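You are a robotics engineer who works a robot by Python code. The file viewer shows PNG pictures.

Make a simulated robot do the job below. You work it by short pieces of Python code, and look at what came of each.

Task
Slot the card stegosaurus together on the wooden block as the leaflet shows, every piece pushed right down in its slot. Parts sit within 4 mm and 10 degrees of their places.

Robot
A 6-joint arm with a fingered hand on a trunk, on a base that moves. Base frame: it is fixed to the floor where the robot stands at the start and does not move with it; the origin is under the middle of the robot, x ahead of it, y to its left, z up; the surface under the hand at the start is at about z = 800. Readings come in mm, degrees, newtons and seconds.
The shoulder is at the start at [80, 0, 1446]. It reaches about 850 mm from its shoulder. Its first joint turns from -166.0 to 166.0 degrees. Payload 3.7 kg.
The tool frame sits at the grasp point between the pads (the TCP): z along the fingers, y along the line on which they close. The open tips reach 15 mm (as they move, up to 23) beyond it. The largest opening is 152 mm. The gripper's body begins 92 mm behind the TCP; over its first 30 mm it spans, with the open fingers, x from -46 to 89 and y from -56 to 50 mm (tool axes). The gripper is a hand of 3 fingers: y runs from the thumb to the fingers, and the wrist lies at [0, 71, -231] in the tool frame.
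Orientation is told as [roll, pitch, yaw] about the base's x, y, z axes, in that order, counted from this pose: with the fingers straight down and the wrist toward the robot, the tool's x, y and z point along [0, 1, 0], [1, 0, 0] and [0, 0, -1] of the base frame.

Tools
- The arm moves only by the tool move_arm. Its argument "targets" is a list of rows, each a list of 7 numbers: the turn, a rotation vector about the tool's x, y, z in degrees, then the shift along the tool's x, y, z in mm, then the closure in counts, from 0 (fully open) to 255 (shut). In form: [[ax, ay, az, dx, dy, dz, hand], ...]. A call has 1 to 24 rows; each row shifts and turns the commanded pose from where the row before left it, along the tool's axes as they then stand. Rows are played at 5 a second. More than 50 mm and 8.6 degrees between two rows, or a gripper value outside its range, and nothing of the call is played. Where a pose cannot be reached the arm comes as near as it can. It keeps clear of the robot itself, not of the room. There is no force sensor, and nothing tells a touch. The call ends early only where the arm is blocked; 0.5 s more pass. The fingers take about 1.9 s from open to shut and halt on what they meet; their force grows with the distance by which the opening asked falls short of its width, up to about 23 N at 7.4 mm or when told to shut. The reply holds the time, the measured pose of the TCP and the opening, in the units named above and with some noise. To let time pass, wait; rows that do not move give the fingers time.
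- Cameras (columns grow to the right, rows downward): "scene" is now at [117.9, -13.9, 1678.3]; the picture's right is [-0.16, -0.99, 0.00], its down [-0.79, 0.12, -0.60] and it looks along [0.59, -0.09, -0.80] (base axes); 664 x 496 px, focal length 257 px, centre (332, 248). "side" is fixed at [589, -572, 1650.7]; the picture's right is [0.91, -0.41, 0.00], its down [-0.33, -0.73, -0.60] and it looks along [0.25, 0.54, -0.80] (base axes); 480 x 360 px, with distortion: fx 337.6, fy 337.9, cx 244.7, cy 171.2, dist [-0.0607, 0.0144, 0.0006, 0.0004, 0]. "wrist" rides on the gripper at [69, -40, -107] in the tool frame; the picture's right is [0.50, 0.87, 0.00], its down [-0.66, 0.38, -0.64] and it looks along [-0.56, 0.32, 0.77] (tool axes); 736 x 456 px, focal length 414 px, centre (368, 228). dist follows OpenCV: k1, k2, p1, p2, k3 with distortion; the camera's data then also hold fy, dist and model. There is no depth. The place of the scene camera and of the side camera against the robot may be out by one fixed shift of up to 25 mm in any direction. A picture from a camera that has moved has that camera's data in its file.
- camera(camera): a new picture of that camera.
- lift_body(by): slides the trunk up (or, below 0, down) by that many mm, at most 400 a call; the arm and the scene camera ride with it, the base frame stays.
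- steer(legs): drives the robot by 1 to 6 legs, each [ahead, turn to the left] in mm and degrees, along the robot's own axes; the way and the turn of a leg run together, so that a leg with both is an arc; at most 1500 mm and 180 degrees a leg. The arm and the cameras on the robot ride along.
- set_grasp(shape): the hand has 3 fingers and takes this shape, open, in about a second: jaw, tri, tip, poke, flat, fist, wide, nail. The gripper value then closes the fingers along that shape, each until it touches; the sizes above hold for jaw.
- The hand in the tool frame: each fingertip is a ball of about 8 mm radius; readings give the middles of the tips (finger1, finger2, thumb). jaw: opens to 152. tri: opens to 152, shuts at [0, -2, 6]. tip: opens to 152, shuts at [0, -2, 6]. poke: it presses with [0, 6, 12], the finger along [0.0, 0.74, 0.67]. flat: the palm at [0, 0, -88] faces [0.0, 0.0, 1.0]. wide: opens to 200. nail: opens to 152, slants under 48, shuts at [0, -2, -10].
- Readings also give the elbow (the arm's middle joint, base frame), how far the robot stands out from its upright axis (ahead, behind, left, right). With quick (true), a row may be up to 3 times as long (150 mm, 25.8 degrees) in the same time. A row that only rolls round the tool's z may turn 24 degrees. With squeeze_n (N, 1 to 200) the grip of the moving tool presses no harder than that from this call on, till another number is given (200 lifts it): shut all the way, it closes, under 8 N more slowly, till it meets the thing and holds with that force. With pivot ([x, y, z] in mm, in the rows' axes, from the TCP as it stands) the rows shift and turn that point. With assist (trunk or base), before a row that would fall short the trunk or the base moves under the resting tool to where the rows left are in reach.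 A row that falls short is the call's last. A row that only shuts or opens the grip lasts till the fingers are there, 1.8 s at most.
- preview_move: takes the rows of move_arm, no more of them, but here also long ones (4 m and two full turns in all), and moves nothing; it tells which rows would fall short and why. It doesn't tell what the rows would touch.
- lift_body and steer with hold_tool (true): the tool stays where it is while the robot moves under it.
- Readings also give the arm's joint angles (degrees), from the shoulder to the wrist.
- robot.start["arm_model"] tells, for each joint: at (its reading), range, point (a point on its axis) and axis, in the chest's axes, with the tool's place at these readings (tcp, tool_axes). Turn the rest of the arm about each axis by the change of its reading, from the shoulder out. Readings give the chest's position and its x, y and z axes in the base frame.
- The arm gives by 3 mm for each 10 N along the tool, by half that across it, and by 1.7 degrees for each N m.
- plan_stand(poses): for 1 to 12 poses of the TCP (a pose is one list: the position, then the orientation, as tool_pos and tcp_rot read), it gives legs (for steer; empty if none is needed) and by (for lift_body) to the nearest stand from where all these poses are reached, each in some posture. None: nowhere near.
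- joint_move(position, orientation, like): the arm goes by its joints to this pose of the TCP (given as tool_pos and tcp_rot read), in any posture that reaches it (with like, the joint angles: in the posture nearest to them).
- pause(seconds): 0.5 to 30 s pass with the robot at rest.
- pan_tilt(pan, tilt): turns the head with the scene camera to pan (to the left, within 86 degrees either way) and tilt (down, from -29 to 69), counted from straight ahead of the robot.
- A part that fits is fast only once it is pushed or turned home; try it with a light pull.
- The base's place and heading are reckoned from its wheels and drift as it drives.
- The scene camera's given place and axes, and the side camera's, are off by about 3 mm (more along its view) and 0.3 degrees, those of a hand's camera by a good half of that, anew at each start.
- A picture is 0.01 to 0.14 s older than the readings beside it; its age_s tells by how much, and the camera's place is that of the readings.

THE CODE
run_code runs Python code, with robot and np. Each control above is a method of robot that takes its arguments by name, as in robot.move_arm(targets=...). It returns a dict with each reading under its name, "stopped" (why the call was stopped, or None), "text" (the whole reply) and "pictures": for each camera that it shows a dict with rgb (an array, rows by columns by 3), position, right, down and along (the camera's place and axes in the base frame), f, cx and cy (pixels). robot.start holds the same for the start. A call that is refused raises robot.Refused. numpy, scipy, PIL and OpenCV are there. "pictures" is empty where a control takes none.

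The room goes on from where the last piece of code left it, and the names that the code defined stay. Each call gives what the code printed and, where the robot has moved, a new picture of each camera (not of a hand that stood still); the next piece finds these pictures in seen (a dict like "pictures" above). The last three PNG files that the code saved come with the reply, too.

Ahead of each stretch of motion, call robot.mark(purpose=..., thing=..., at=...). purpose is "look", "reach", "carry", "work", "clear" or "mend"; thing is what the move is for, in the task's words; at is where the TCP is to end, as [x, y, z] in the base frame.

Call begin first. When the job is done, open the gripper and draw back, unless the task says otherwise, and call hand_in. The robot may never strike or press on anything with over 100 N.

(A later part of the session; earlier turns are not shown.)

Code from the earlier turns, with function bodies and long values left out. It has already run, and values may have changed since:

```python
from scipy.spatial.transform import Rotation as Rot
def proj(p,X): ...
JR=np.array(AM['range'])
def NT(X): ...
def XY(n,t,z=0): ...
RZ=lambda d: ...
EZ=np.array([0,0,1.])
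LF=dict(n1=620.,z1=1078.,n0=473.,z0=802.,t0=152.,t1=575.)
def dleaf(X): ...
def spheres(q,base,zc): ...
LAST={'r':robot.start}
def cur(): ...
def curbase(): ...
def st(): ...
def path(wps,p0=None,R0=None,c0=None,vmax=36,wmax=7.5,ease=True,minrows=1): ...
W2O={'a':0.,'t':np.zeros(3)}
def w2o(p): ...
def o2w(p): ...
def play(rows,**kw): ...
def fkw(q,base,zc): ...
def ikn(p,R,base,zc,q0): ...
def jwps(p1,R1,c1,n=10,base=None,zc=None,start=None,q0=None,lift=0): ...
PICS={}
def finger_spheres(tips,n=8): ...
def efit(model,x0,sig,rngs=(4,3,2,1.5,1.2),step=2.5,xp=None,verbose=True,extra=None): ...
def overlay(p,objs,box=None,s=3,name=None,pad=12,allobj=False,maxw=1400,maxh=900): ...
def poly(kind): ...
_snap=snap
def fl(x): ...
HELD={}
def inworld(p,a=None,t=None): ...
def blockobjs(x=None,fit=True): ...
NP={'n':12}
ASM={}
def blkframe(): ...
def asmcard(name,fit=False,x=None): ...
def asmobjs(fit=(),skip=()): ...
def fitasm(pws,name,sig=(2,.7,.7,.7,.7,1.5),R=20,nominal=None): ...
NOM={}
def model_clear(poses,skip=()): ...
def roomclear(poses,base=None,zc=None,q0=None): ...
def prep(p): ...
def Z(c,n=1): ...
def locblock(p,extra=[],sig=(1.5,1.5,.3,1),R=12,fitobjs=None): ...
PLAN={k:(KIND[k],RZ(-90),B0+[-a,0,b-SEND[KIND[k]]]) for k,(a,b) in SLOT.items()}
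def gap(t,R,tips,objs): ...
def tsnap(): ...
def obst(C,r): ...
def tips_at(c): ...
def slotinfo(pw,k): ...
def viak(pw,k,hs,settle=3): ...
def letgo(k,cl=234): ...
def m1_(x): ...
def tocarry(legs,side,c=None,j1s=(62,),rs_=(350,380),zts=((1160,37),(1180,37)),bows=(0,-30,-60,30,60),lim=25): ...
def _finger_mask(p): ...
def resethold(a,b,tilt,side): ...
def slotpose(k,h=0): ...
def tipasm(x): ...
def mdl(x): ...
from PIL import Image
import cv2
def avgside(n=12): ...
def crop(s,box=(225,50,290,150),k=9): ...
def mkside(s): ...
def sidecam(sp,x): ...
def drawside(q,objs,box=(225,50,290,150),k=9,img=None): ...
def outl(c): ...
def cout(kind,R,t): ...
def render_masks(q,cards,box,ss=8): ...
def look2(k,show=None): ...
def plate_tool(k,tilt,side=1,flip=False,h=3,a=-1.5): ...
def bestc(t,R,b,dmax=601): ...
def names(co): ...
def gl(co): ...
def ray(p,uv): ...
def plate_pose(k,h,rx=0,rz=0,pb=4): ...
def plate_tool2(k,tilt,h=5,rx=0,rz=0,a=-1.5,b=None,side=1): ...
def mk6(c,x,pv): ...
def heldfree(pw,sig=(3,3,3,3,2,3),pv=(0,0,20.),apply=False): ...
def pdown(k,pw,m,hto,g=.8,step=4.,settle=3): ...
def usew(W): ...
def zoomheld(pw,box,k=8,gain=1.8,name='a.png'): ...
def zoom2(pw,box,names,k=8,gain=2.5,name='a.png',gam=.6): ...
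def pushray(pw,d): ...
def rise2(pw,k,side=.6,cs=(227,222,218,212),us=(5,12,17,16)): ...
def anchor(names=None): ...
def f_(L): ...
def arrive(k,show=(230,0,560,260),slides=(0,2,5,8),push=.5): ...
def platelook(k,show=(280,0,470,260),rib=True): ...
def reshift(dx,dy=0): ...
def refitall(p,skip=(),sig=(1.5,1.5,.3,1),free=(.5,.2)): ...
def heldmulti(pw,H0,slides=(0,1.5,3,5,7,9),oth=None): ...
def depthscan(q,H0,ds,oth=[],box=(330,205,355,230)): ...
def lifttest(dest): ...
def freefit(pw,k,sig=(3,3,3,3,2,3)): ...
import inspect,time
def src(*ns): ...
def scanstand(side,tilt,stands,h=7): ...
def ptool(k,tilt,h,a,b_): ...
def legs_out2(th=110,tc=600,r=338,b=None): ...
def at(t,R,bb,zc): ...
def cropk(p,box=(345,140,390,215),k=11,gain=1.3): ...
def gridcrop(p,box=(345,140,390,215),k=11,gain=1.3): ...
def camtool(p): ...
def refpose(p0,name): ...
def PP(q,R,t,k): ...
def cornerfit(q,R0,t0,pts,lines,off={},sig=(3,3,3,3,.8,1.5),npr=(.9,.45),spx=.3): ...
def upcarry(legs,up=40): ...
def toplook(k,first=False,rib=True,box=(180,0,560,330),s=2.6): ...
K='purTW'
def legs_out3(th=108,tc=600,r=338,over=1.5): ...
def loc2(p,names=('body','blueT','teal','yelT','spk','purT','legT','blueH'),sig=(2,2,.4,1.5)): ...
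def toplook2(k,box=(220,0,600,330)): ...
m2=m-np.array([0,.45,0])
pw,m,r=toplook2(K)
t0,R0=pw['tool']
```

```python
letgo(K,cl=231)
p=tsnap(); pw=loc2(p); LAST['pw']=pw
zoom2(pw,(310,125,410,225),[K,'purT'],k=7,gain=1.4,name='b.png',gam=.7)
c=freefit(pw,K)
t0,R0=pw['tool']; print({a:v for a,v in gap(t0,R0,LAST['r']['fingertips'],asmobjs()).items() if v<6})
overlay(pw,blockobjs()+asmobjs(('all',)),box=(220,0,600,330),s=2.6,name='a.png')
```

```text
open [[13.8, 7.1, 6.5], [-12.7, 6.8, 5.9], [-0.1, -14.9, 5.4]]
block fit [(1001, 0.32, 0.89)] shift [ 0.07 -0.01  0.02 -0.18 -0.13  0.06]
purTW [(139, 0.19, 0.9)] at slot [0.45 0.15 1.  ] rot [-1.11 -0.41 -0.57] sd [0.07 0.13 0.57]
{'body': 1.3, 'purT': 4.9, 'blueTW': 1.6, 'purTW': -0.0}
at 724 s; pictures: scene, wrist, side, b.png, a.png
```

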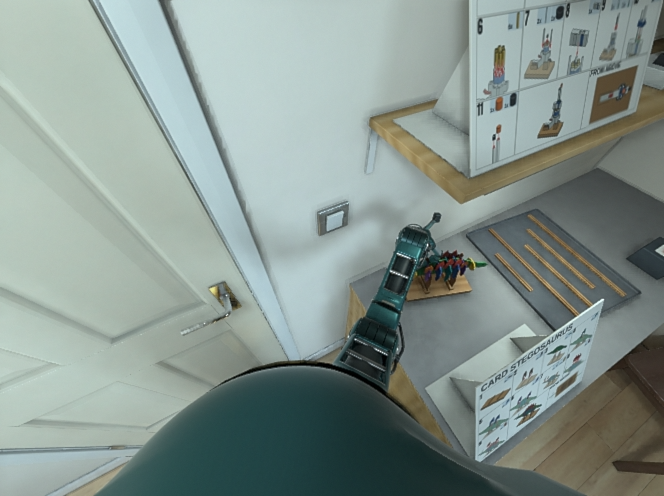

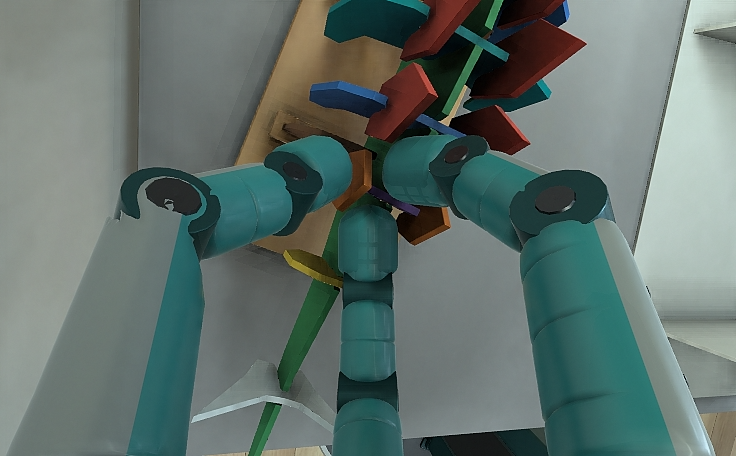

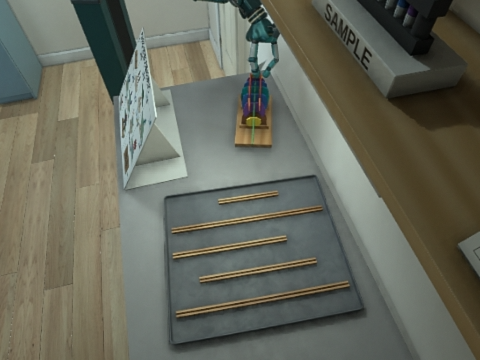

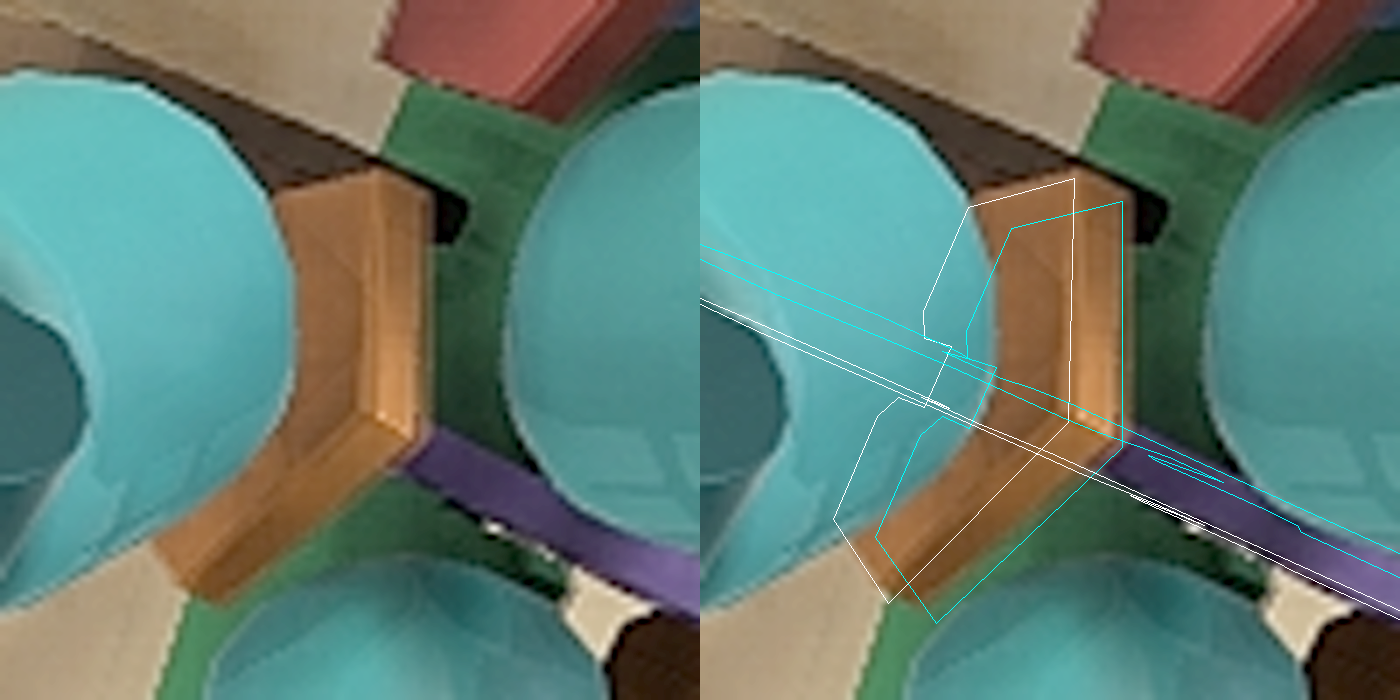

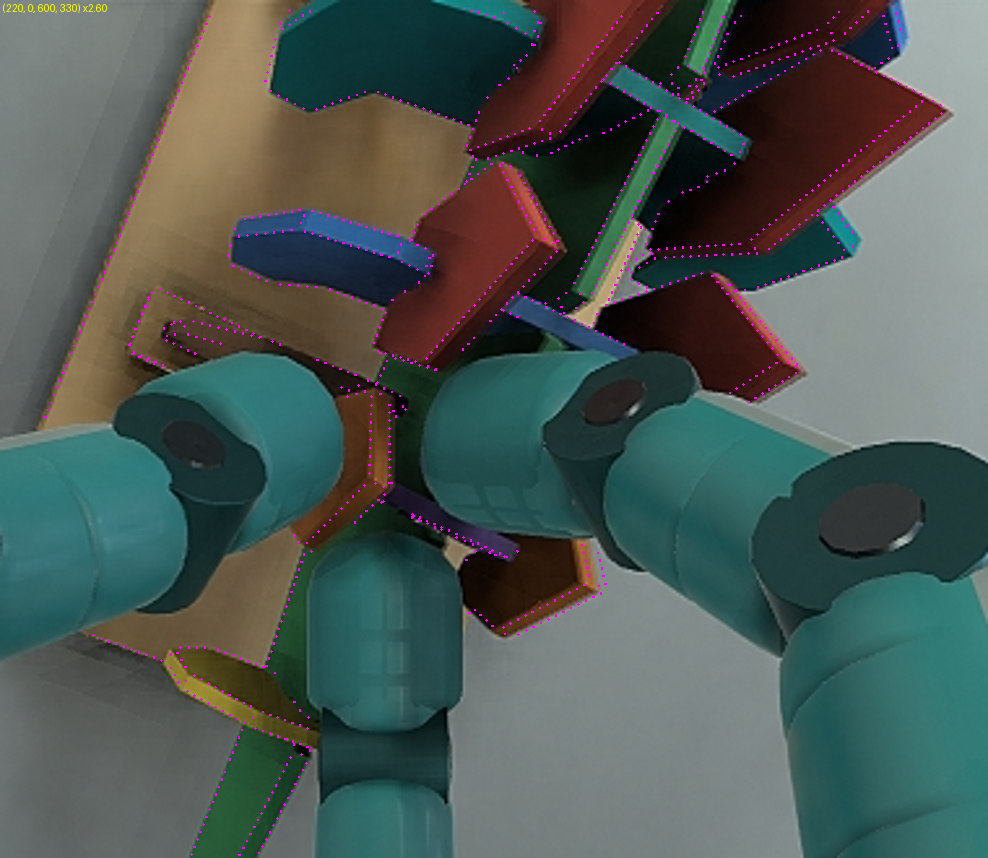

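```python
time.sleep(1); p=tsnap(); pw=loc2(p); LAST['pw']=pw
zoom2(pw,(310,125,410,225),[K,'purT'],k=7,gain=1.4,name='b.png',gam=.7)
c=freefit(pw,K); freefit(pw,'purTF'); freefit(pw,'blueTW')
t0,R0=pw['tool']; print(LAST['r']['t'],{a:v for a,v in gap(t0,R0,LAST['r']['fingertips'],asmobjs()).items() if v<6})
overlay(pw,blockobjs()+asmobjs(('all',)),box=(220,0,600,330),s=2.6,name='a.png')
```

```text
block fit [(1031, 0.31, 0.92)] shift [-0.32 -0.01 -0.12  0.21  0.02  0.24]
purTW [(152, 0.09, 0.97)] at slot [0.49 0.56 0.78] rot [ 0.3  -0.44 -2.14] sd [0.06 0.12 0.5 ]
purTF [(137, 0.07, 1.0)] at slot [-0.34  1.26  1.25] rot [ 0.48 -0.75 -2.24] sd [0.11 0.53 1.1 ]
blueTW [(288, 0.11, 0.98)] at slot [ 0.14 -0.38  0.73] rot [0.15 0.54 1.33] sd [0.13 0.13 0.45]
724.0 {'body': 1.4, 'purT': 4.8, 'blueTW': 1.1, 'purTW': -0.5}
at 724 s; pictures: b.png, a.png
```

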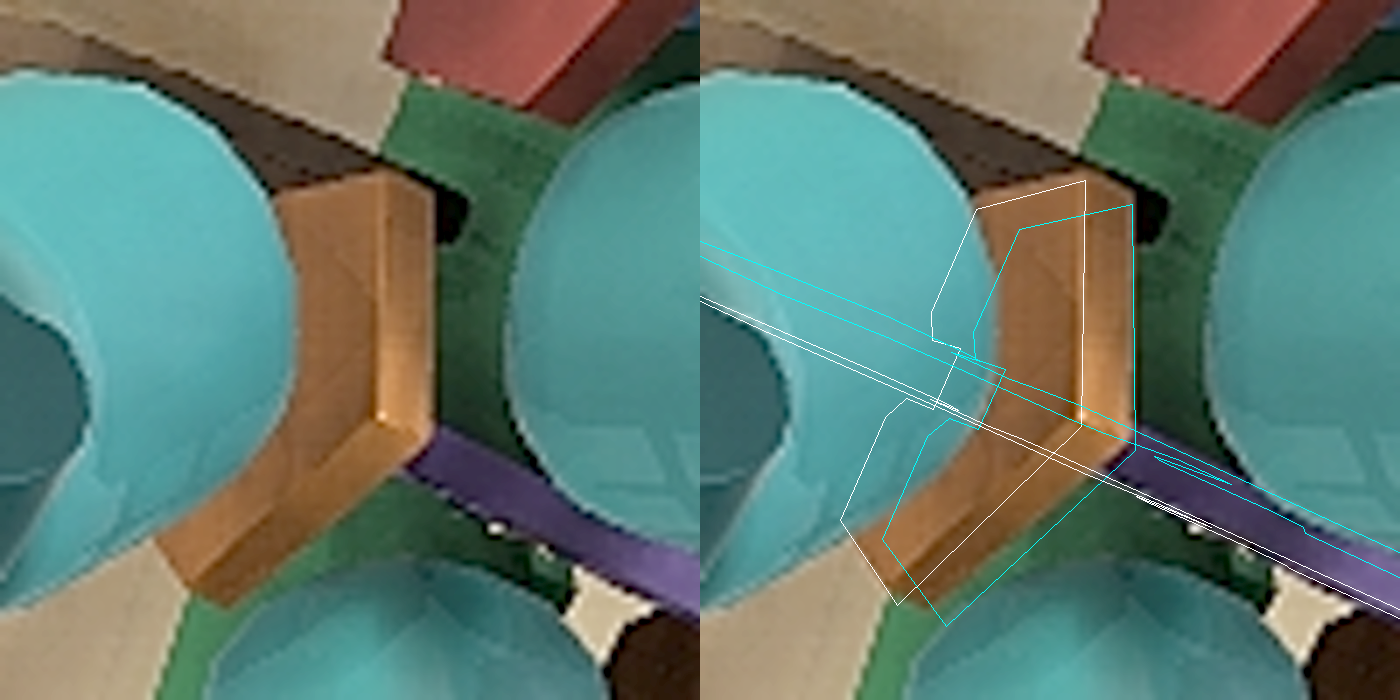

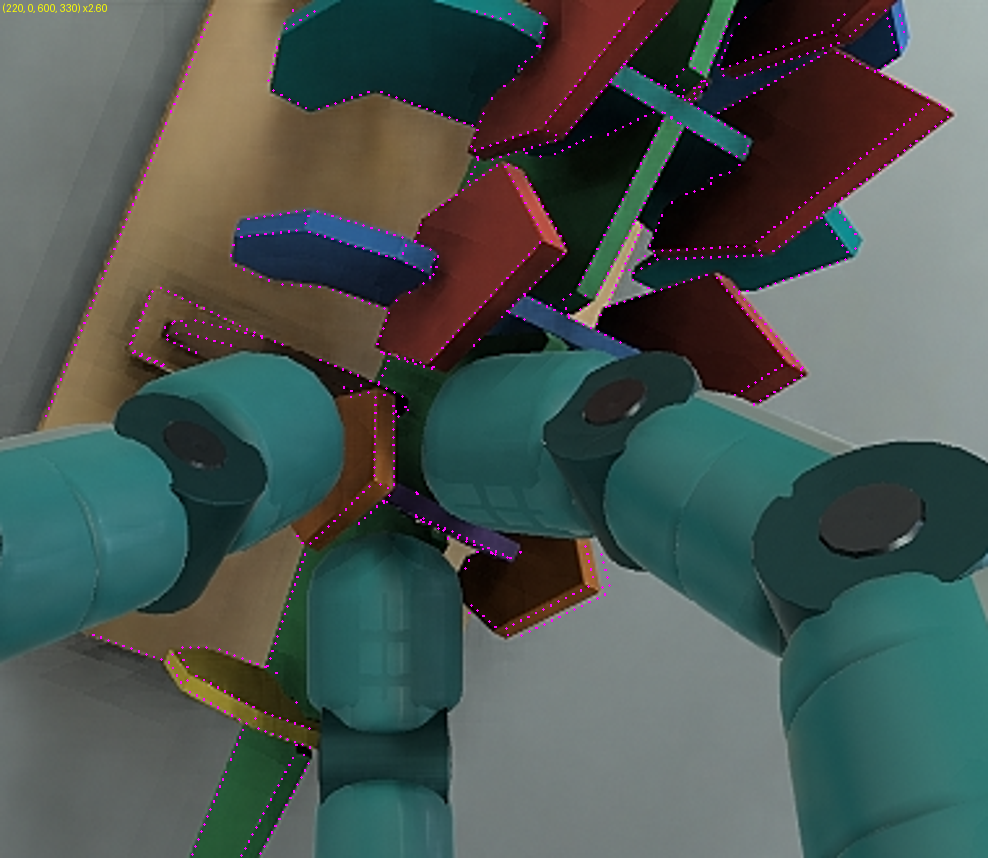

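```python
Rb,tb=blkframe(); ASM[K]=('org',Rb.T@c.R,Rb.T@(c.t-tb))
rise2(pw,K,side=-.7,cs=(229,222,218,212),us=(5,12,17,16))
time.sleep(1); p=tsnap(); pw=loc2(p); LAST['pw']=pw; c=freefit(pw,K); freefit(pw,'purTF')
overlay(pw,blockobjs()+asmobjs(('all',)),box=(220,0,600,330),s=2.6,name='a.png'); st()
```

```text
5 {'purTW': 2.6}
17 {}
34 {}
50 {}
block fit [(1179, 0.25, 0.96)] shift [-1.08 -0.16  0.05  0.2  -0.05 -0.08]
purTW [(28, 0.13, 0.93)] at slot [ 0.41 -0.34  0.64] rot [-1.82  1.09 -0.9 ] sd [0.53 0.47 2.12]
purTF [(140, 0.08, 1.0)] at slot [-0.51 -0.08 -1.81] rot [ 0.37 -0.15 -3.34] sd [0.07 0.32 0.99]
{'t': 725.3, 'tool_pos': [918.3, 344.8, 1011.0], 'tcp_rot': [32.1, 0.8, 153.1], 'width': 24.8, 'fingertips': [[17.7, 10.8, 6.0], [-18.4, 10.0, 5.8], [0.4, -20.6, 6.5]], 'joint angles': [35.3, 31.0, 0.0, 80.5, 1.6, -61.3, 134.3], 'robot x, y, heading': [609.0, 922.8, -25.6], 'chest position': [610.1, 924.1, 1416.6]}
at 725 s; pictures: scene, wrist, side, a.png
```

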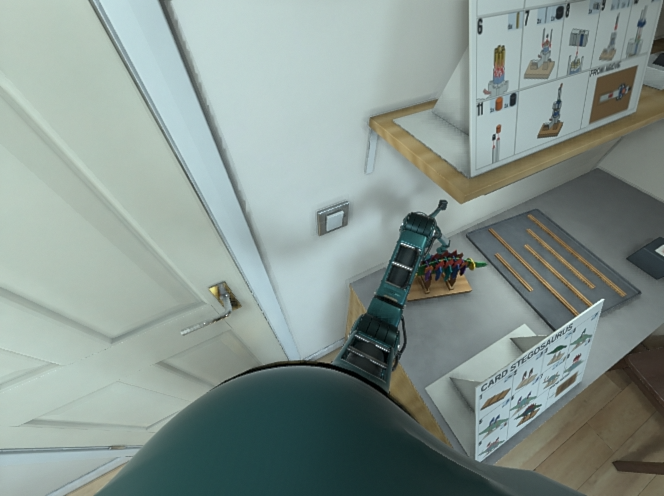

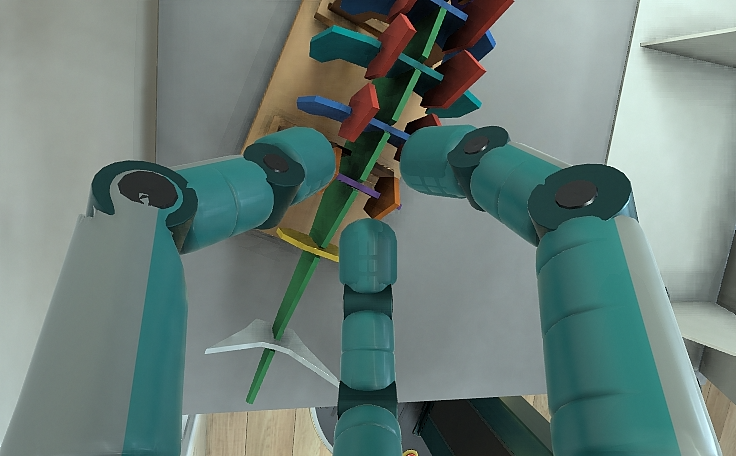

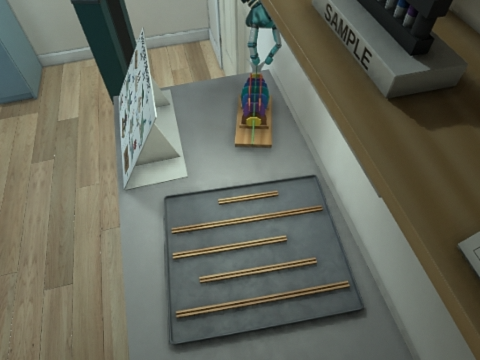

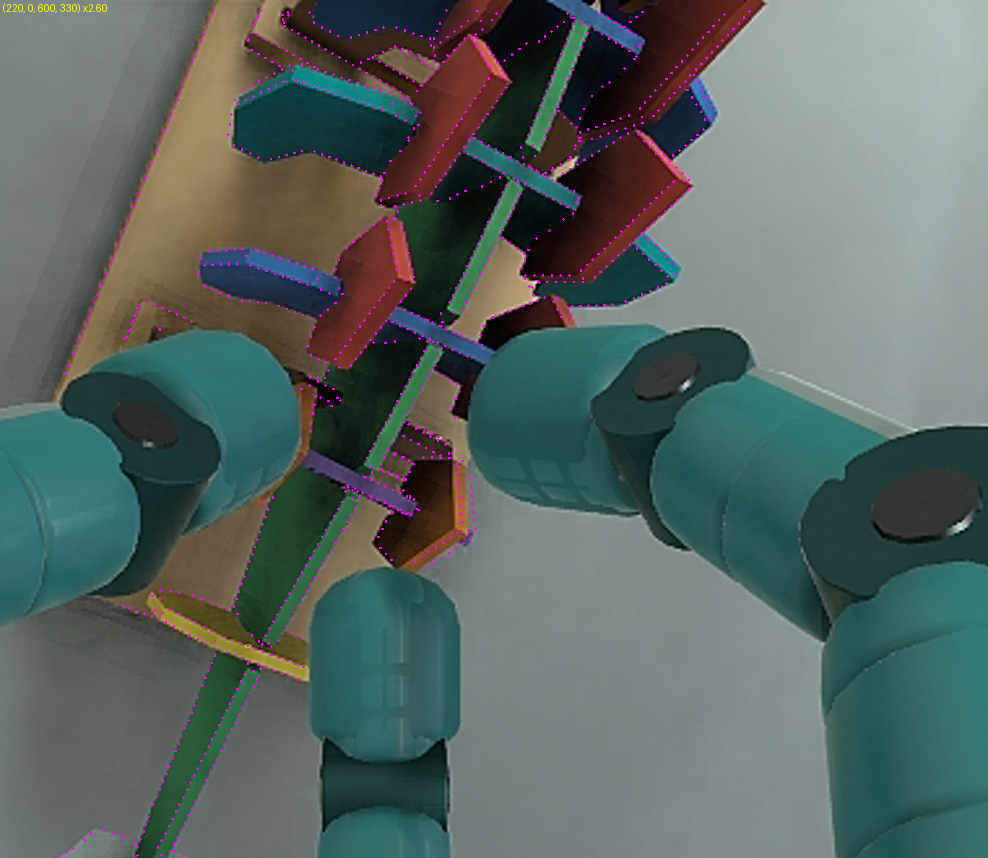

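```python
WL=(W2O['a'],W2O['t'].copy()); base,zc=curbase(); q0=np.array(LAST['r']['joint angles']); qt=camtool(LAST['wrist'])
Xm=np.vstack([cout(ASM[k][0],asmcard(k).R,asmcard(k).t) for k in ASM]); Rb,tb=blkframe(); Xm=np.vstack([Xm]+[tb+Rb@[sx*100,sy*50,0] for sx in(-1,1) for sy in(-1,1)]); Xo=np.array([w2o(x) for x in Xm]); ctr=Xo.mean(0)
S=finger_spheres(tips_at(0),6); rng=np.random.default_rng(1); out=[]
for i in range(40000):
    q=q0+rng.uniform(-1,1,7)*[30,25,0,45,60,50,50]+[15,0,0,25,0,-15,-10]
    if (np.minimum(q-JR[:,0],JR[:,1]-q)[[0,1,3,4,5,6]]<12).any(): continue
    t,R=fkw(q,base,zc); Xt=(Xo-t)@R; c_=(Xt-qt['position'])@qt['along']
    if c_.min()<150: continue
    uv=proj(qt,Xt)
    if uv[:,0].min()<25 or uv[:,0].max()>710 or uv[:,1].min()<20 or uv[:,1].max()>430: continue
    d=Xt-qt['position']; d/=np.linalg.norm(d,axis=1)[:,None]; e=S[:,:3]-qt['position']; al=d@e.T; dist=np.sqrt(np.maximum((e**2).sum(1)[None]-al**2,0))-S[:,3][None]
    occ=(dist.min(1)<2).mean()
    if occ>.01: continue
    w=obst(*spheres(q,base,zc))
    if min(w.values())<45: continue
    cam=t+R@qt['position']; v=o2w(cam)-o2w(ctr); el=np.degrees(np.arcsin(v[2]/np.linalg.norm(v))); mc=model_clear([(t,R,0)])[0]
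    if mc<110: continue
    out.append((el+.12*np.abs(q-q0).sum()+.05*np.linalg.norm(v),el,np.linalg.norm(v),mc,q,t,R,w))
out.sort(key=lambda x:x[0]); print(len(out))
for o in out[:8]: print(np.round(o[:4]),o[4].round(),NT(o2w(o[5])).round(),{k:round(v) for k,v in o[7].items()})
```

```text
56
[ 86.  47. 436. 213.] [ 69.   7.   0. 131.  15. -63. 157.] [ 689.  422. 1114.] {'leaf': 59, 'wall': 322, 'shelf': 163, 'handle': 286, 'table': 252}
[ 87.  50. 417. 185.] [ 70.  12.   0. 122.  24. -58. 147.] [ 706.  377. 1116.] {'leaf': 66, 'wall': 310, 'shelf': 157, 'handle': 286, 'table': 241}
[ 87.  45. 487. 218.] [ 77.  50.   0.  67.  41. -51. 157.] [ 701.  194. 1172.] {'leaf': 69, 'wall': 325, 'shelf': 148, 'handle': 346, 'table': 325}
[ 88.  44. 481. 244.] [ 78.   8.   0. 133.  22. -62. 157.] [ 650.  415. 1138.] {'leaf': 51, 'wall': 362, 'shelf': 181, 'handle': 298, 'table': 250}
[ 88.  49. 420. 175.] [ 77.  47.   0.  66.  56. -69. 120.] [ 724.  243. 1120.] {'leaf': 55, 'wall': 300, 'shelf': 153, 'handle': 341, 'table': 309}
[ 89.  56. 410. 184.] [ 61.  29.   0. 111.   1. -80. 158.] [ 716.  352. 1130.] {'leaf': 64, 'wall': 274, 'shelf': 80, 'handle': 263, 'table': 253}
[ 91.  56. 418. 144.] [ 23.   9.   0. 128.  -7. -66. 111.] [ 934.  488. 1160.] {'leaf': 204, 'wall': 60, 'shelf': 72, 'handle': 146, 'table': 271}
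[ 95.  64. 351. 122.] [ 36.  20.   0. 116.  14. -81. 103.] [ 928.  432. 1118.] {'leaf': 154, 'wall': 61, 'shelf': 51, 'handle': 186, 'table': 252}
at 725 s; pictures: none, as the robot has not moved
```

```python
def fingleaf(poses):
    o=[]
    for p,R,c in poses:
        S=finger_spheres(tips_at(c),6); o.append((dleaf(o2w(S[:,:3]@R.T+p))-S[:,3]).min())
    return np.array(o)
best=None
for o in out[:6]:
    t0,R0=cur(); s=(t0+EZ*25,R0,205); q1=ikn(s[0],s[1],base,zc,q0)
    poses,rows=path([s]+jwps(o[5],o[6],0,n=8,start=s,q0=q1),vmax=38); w=roomclear(poses); mc=model_clear(poses); fl_=fingleaf(poses).min()
    print(o[4].round(),w,'model',mc.round()[:5],'finger-leaf',round(fl_),len(rows))
    if best is None and min(w.values())>=40 and fl_>=45 and mc.min()>30: best=(rows,o)
assert best
robot.mark(purpose='clear',thing='card stegosaurus',at=fl(best[1][5]))
r=play(best[0]+Z(0,3)); assert not r.get('stopped'); st()
time.sleep(1); NP['n']+=1; p=_snap('w%d'%NP['n'],'wrist',6); p['tealrib']=True; p=prep(p); LAST['wrist']=p; PF=p
pw=locblock(p,asmobjs(('all',)),sig=(5,5,.6,3),R=20); pw=refitall(p,free=(1,1)); LAST['pw']=pw
uv=proj(pw,Xm); bx=(int(uv[:,0].min())-15,max(0,int(uv[:,1].min())-15),int(uv[:,0].max())+15,int(uv[:,1].max())+15); s_=min(1400/(bx[2]-bx[0]),900/(bx[3]-bx[1]))
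overlay(pw,blockobjs()+asmobjs(('all',)),box=bx,s=s_,name='a.png')
Image.fromarray((np.clip(cv2.resize(p['rgb'][bx[1]:bx[3],bx[0]:bx[2]],None,fx=s_,fy=s_,interpolation=cv2.INTER_CUBIC)*1.2/255,0,1)**.75*255).astype(np.uint8)).save('b.png')
```

```text
[ 69.   7.   0. 131.  15. -63. 157.] {'leaf': 59, 'wall': 40, 'shelf': 91, 'handle': 168, 'table': 239} model [48. 48. 53. 64. 84.] finger-leaf 18 10
[ 70.  12.   0. 122.  24. -58. 147.] {'leaf': 66, 'wall': 40, 'shelf': 91, 'handle': 168, 'table': 237} model [48. 46. 50. 69. 93.] finger-leaf 27 9
[ 77.  50.   0.  67.  41. -51. 157.] {'leaf': 62, 'wall': 40, 'shelf': 64, 'handle': 168, 'table': 261} model [48. 48. 41. 47. 54.] finger-leaf 50 12
[ 78.   8.   0. 133.  22. -62. 157.] {'leaf': 51, 'wall': 40, 'shelf': 88, 'handle': 168, 'table': 237} model [48. 48. 51. 66. 89.] finger-leaf 23 11
[ 77.  47.   0.  66.  56. -69. 120.] {'leaf': 51, 'wall': 40, 'shelf': 76, 'handle': 168, 'table': 261} model [49. 40. 33. 45. 61.] finger-leaf 38 10
[ 61.  29.   0. 111.   1. -80. 158.] {'leaf': 64, 'wall': 40, 'shelf': 46, 'handle': 168, 'table': 253} model [ 47.  52.  59.  77. 100.] finger-leaf 58 9
{'t': 728.8, 'tool_pos': [649.5, 191.3, 1171.5], 'tcp_rot': [-15.3, 34.9, 96.5], 'width': 150.8, 'fingertips': [[73.2, 42.4, 5.4], [-73.7, 42.3, 5.3], [-0.2, -84.9, 5.6]], 'joint angles': [76.8, 50.4, 0.0, 66.7, 40.0, -50.8, 156.8], 'robot x, y, heading': [609.0, 922.8, -25.6], 'chest position': [610.0, 924.0, 1416.6]}
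block fit [(1403, 0.24, 0.95)] shift [ 1.57 -1.53  0.03  1.93 -0.1  -0.07]
refit 367 [(1404, 0.23, 0.95)] [-0.06  0.12 -0.01  0.05 -0.01  0.   -0.2  -0.06  0.2 ] body at [-0.48  0.19 53.43]
at 729 s; pictures: scene, wrist, side, a.png, b.png
```

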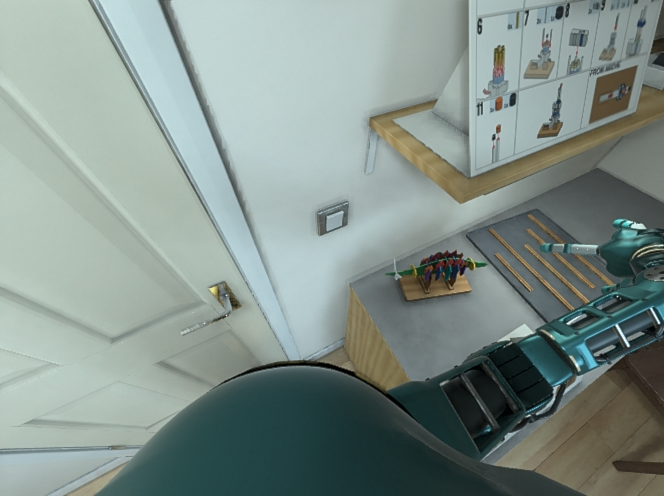

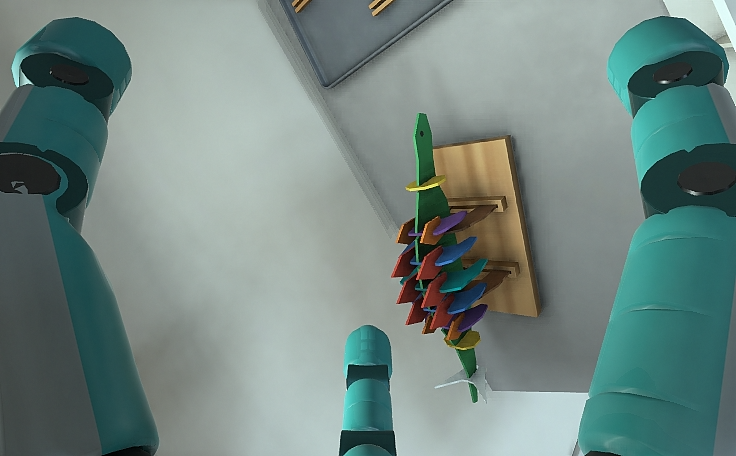

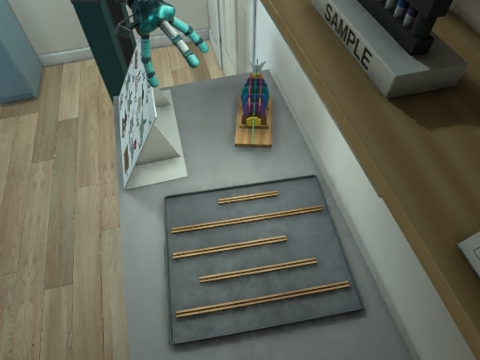

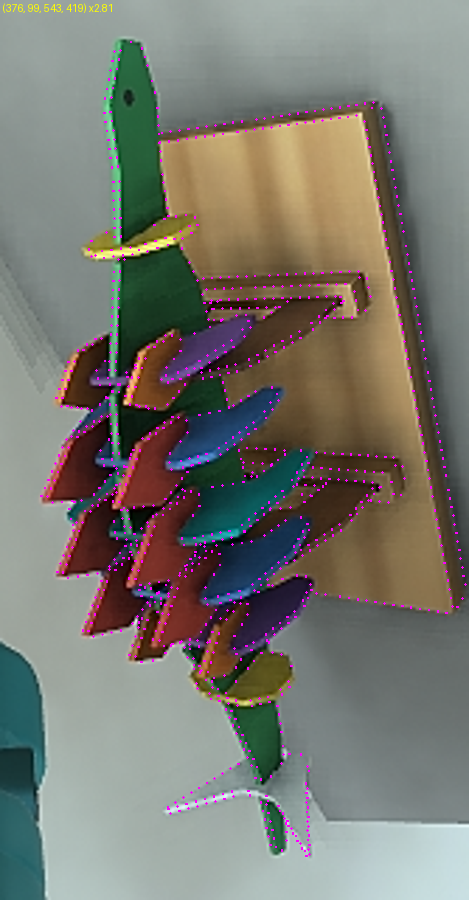

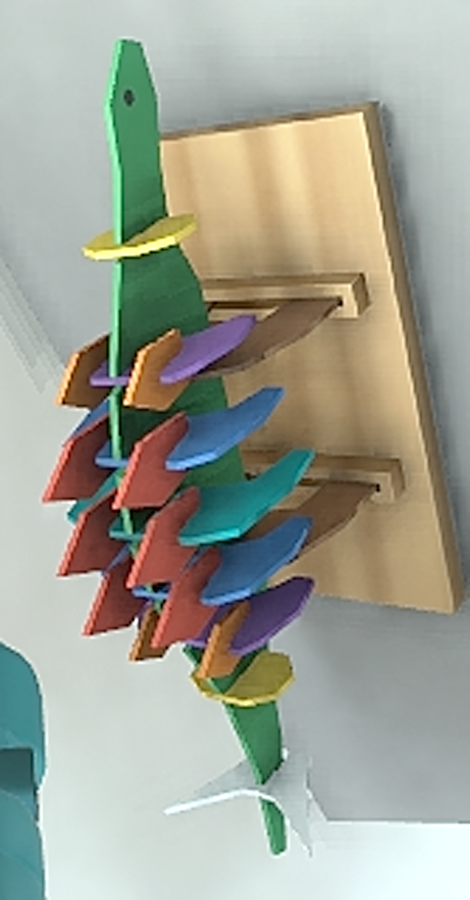

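```python
import io,contextlib
pwF=LAST['pw']; Hb=None
ptop=PICS['w%d'%(NP['n']-1)]; pwT=ptop['pw']
rep={}
for k in ASM:
    kind=ASM[k][0]; sg={'leg':(1,.5,.5,1,.5,1),'body':(1,.5,.5,1,.5,1)}.get(kind,(2,2,3,1,1,2))
    with contextlib.redirect_stdout(io.StringIO()):
        try: fitasm([pwF,pwT],k,sig=sg,R=6)
        except Exception as ex: print(ex)
    R,t=ASM[k][1:]; Rn,tn=(PLAN[k][1:] if k in PLAN else NOM[k]); pl=poly(kind); cm=np.array([pl[:,0].mean(),0,pl[:,1].mean()])
    d=t+R@cm-tn-Rn@cm; print(f'{k:7s} centre off {d.round(1)} |{np.linalg.norm(d):.1f}| turn {np.degrees(Rot.from_matrix(Rn.T@R).magnitude()):.1f}',efit.info)
print([k for k in PICS if not k[1:].isdigit()])
import glob; print(glob.glob('*.png')[:40])
```

```text
legT    centre off [-0.2 -0.5  0.5] |0.8| turn 0.2 [(47, 0.11, 0.92), (40, 0.11, 0.98)]
legH    centre off [-0.3  0.2  0.1] |0.4| turn 0.3 [(62, 0.11, 0.94), (26, 0.12, 0.96)]
body    centre off [ 0.  -0.5  0.3] |0.6| turn 0.5 [(281, 0.18, 0.96), (502, 0.09, 0.99)]
teal    centre off [ 0.3 -0.3 -0.6] |0.7| turn 1.8 [(81, 0.18, 0.98), (220, 0.14, 0.99)]
blueT   centre off [ 0.4 -0.5  0.3] |0.6| turn 2.2 [(67, 0.15, 0.94), (122, 0.14, 0.98)]
blueH   centre off [-0.4  0.1  0.6] |0.7| turn 1.8 [(68, 0.17, 0.92), (94, 0.16, 0.9)]
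purH    centre off [-0.4 -0.4  0.1] |0.6| turn 3.0 [(52, 0.18, 0.93), None]
purT    centre off [ 0.1 -1.1  0.8] |1.3| turn 1.9 [(44, 0.11, 0.96), (33, 0.18, 1.0)]
yelH    centre off [-0.6  0.   0.2] |0.7| turn 3.1 [(46, 0.11, 1.0), None]
spk     centre off [ 0.1 -1.3  0.8] |1.5| turn 1.0 [(104, 0.27, 0.97), (199, 0.19, 0.99)]
yelT    centre off [ 0.1 -1.1  0.3] |1.1| turn 0.8 [(39, 0.16, 0.97), (80, 0.1, 1.0)]
blueTF  centre off [-0.2 -0.7  0.1] |0.7| turn 2.1 [(50, 0.17, 0.93), (34, 0.13, 1.0)]
blueTW  centre off [ 1.  -0.5  0.7] |1.3| turn 3.3 [(38, 0.21, 0.88), (91, 0.15, 0.99)]
tealF   centre off [-0.1 -0.3  0.7] |0.8| turn 2.9 [(49, 0.37, 0.89), (123, 0.11, 0.99)]
tealW   centre off [ 1.1 -0.4  1.5] |1.9| turn 3.6 [(49, 0.32, 0.98), (107, 0.13, 0.96)]
blueHF  centre off [-0.8 -0.1  0.3] |0.8| turn 4.3 [(53, 0.16, 0.98), (88, 0.12, 0.95)]
blueHW  centre off [-0.2 -0.3 -0.2] |0.4| turn 2.7 [(45, 0.17, 0.96), (27, 0.14, 1.0)]
purHF   centre off [-0.9 -0.6  0.5] |1.2| turn 4.3 [(45, 0.16, 1.0), None]
purHW   centre off [ 0.1 -0.4  0.2] |0.4| turn 2.1 [(40, 0.14, 0.95), None]
purTF   centre off [ 0.7 -1.   1.4] |1.8| turn 3.5 [(33, 0.12, 0.94), (70, 0.11, 1.0)]
purTW   centre off [-1.  -0.9  1.1] |1.7| turn 3.3 [(24, 0.11, 1.0), (12, 0.17, 1.0)]
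['sx']
['a.png', 'c.png', 'b.png']
at 729 s; pictures: none, as the robot has not moved
```

```python
print(list(PICS)[:12]); print(LF)
def leafquad():
    return np.array([XY(LF['n1'],LF['t1'],LF['z1']),XY(LF['n1'],LF['t0'],LF['z1']),XY(LF['n0'],LF['t0'],LF['z0']),XY(LF['n0'],LF['t1'],LF['z0'])])
Q=leafquad(); nq=np.cross(Q[1]-Q[0],Q[3]-Q[0]); sc=[]
for k,p in PICS.items():
    try:
        q=inworld(p); z=(Q-q['position'])@q['along']
        if z.min()<50 or (q['position']-Q[0])@nq*np.sign((XY(0,300,1200)-Q[0])@nq)<0: continue
        uv=proj(q,Q); H,W=p['rgb'].shape[:2]; ar=cv2.intersectConvexConvex(uv.astype(np.float32),np.float32([[0,0],[W,0],[W,H],[0,H]]))[0]; sc.append((ar,k,uv))
    except Exception as ex: pass
sc.sort(key=lambda x:-x[0]); print([(round(a),k) for a,k,_ in sc[:10]])
ims=[]
for a,k,uv in sc[:4]:
    M=cv2.getPerspectiveTransform(uv.astype(np.float32),np.float32([[0,0],[740,0],[740,500],[0,500]])); ims.append(cv2.warpPerspective(PICS[k]['rgb'],M,(740,500),flags=cv2.INTER_CUBIC))
Image.fromarray(np.vstack([np.hstack(ims[:2]),np.hstack(ims[2:4])]).astype(np.uint8)).save('a.png')
```

```text
['w0', 's0', 'd0', 'w1', 'w2', 'd2', 'w3', 'w4', 'w5', 'w6', 's6', 'w7']
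{'n1': 615.0, 'z1': 1070.0, 'n0': 462.0, 'z0': 795.0, 't0': 150.0, 't1': 580.0}
[(116058, 'w268'), (100785, 'w46'), (91951, 'w52'), (88340, 'w63'), (80571, 'w6'), (46167, 'sx'), (22406, 's42'), (22257, 's156'), (21001, 's204'), (20762, 's62')]
at 729 s; pictures: a.png
```

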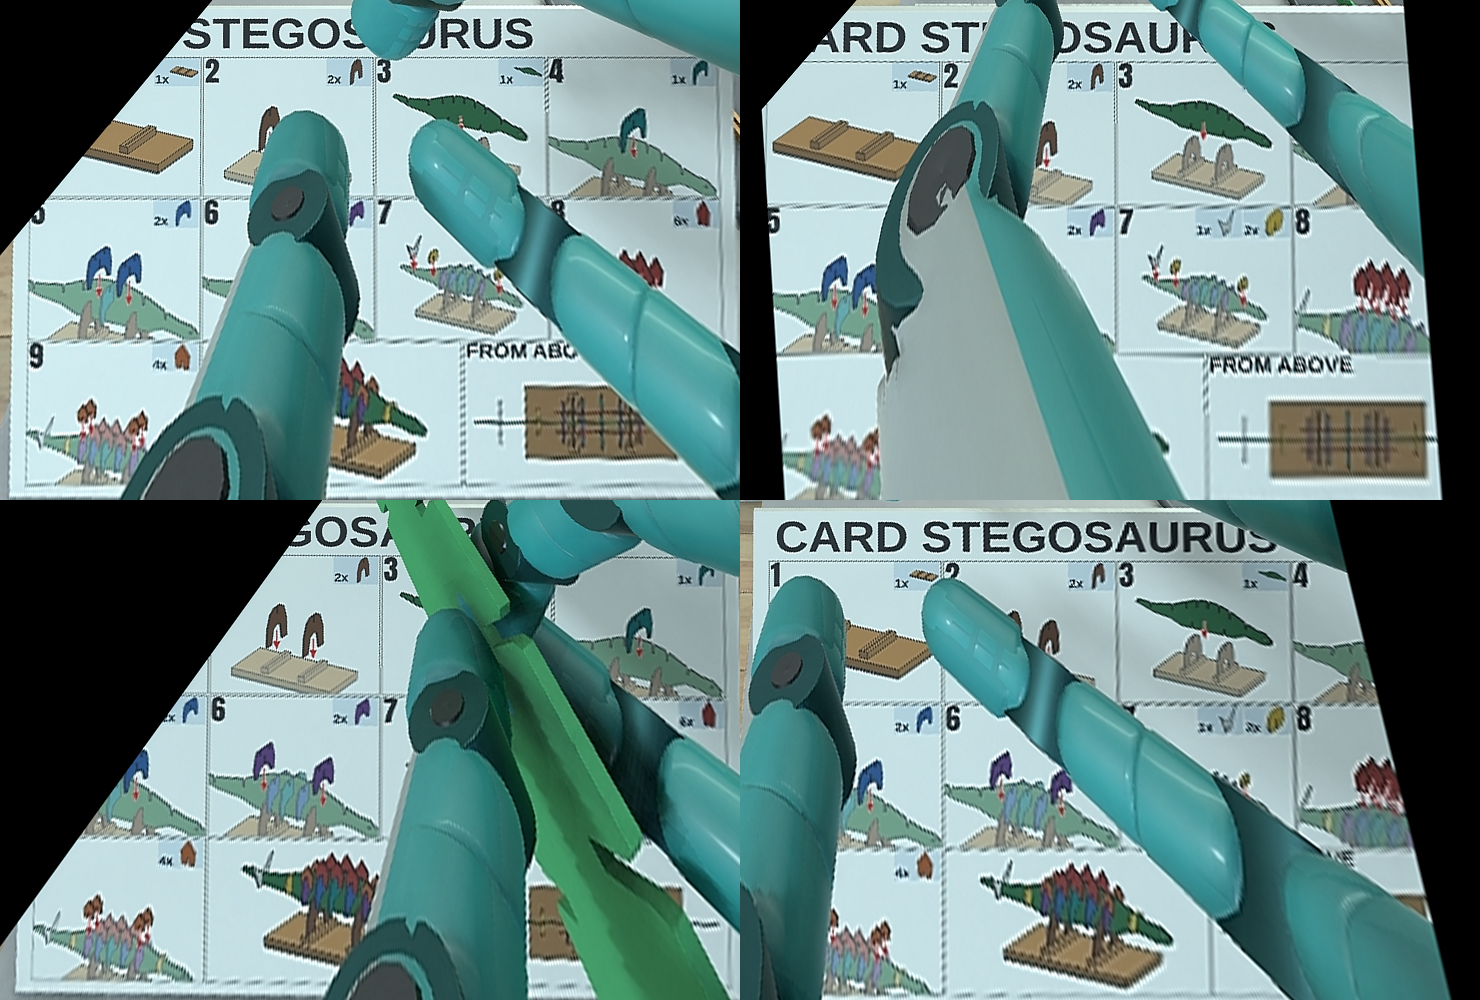

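Request:
hand_in()

```text
Handed in.
```

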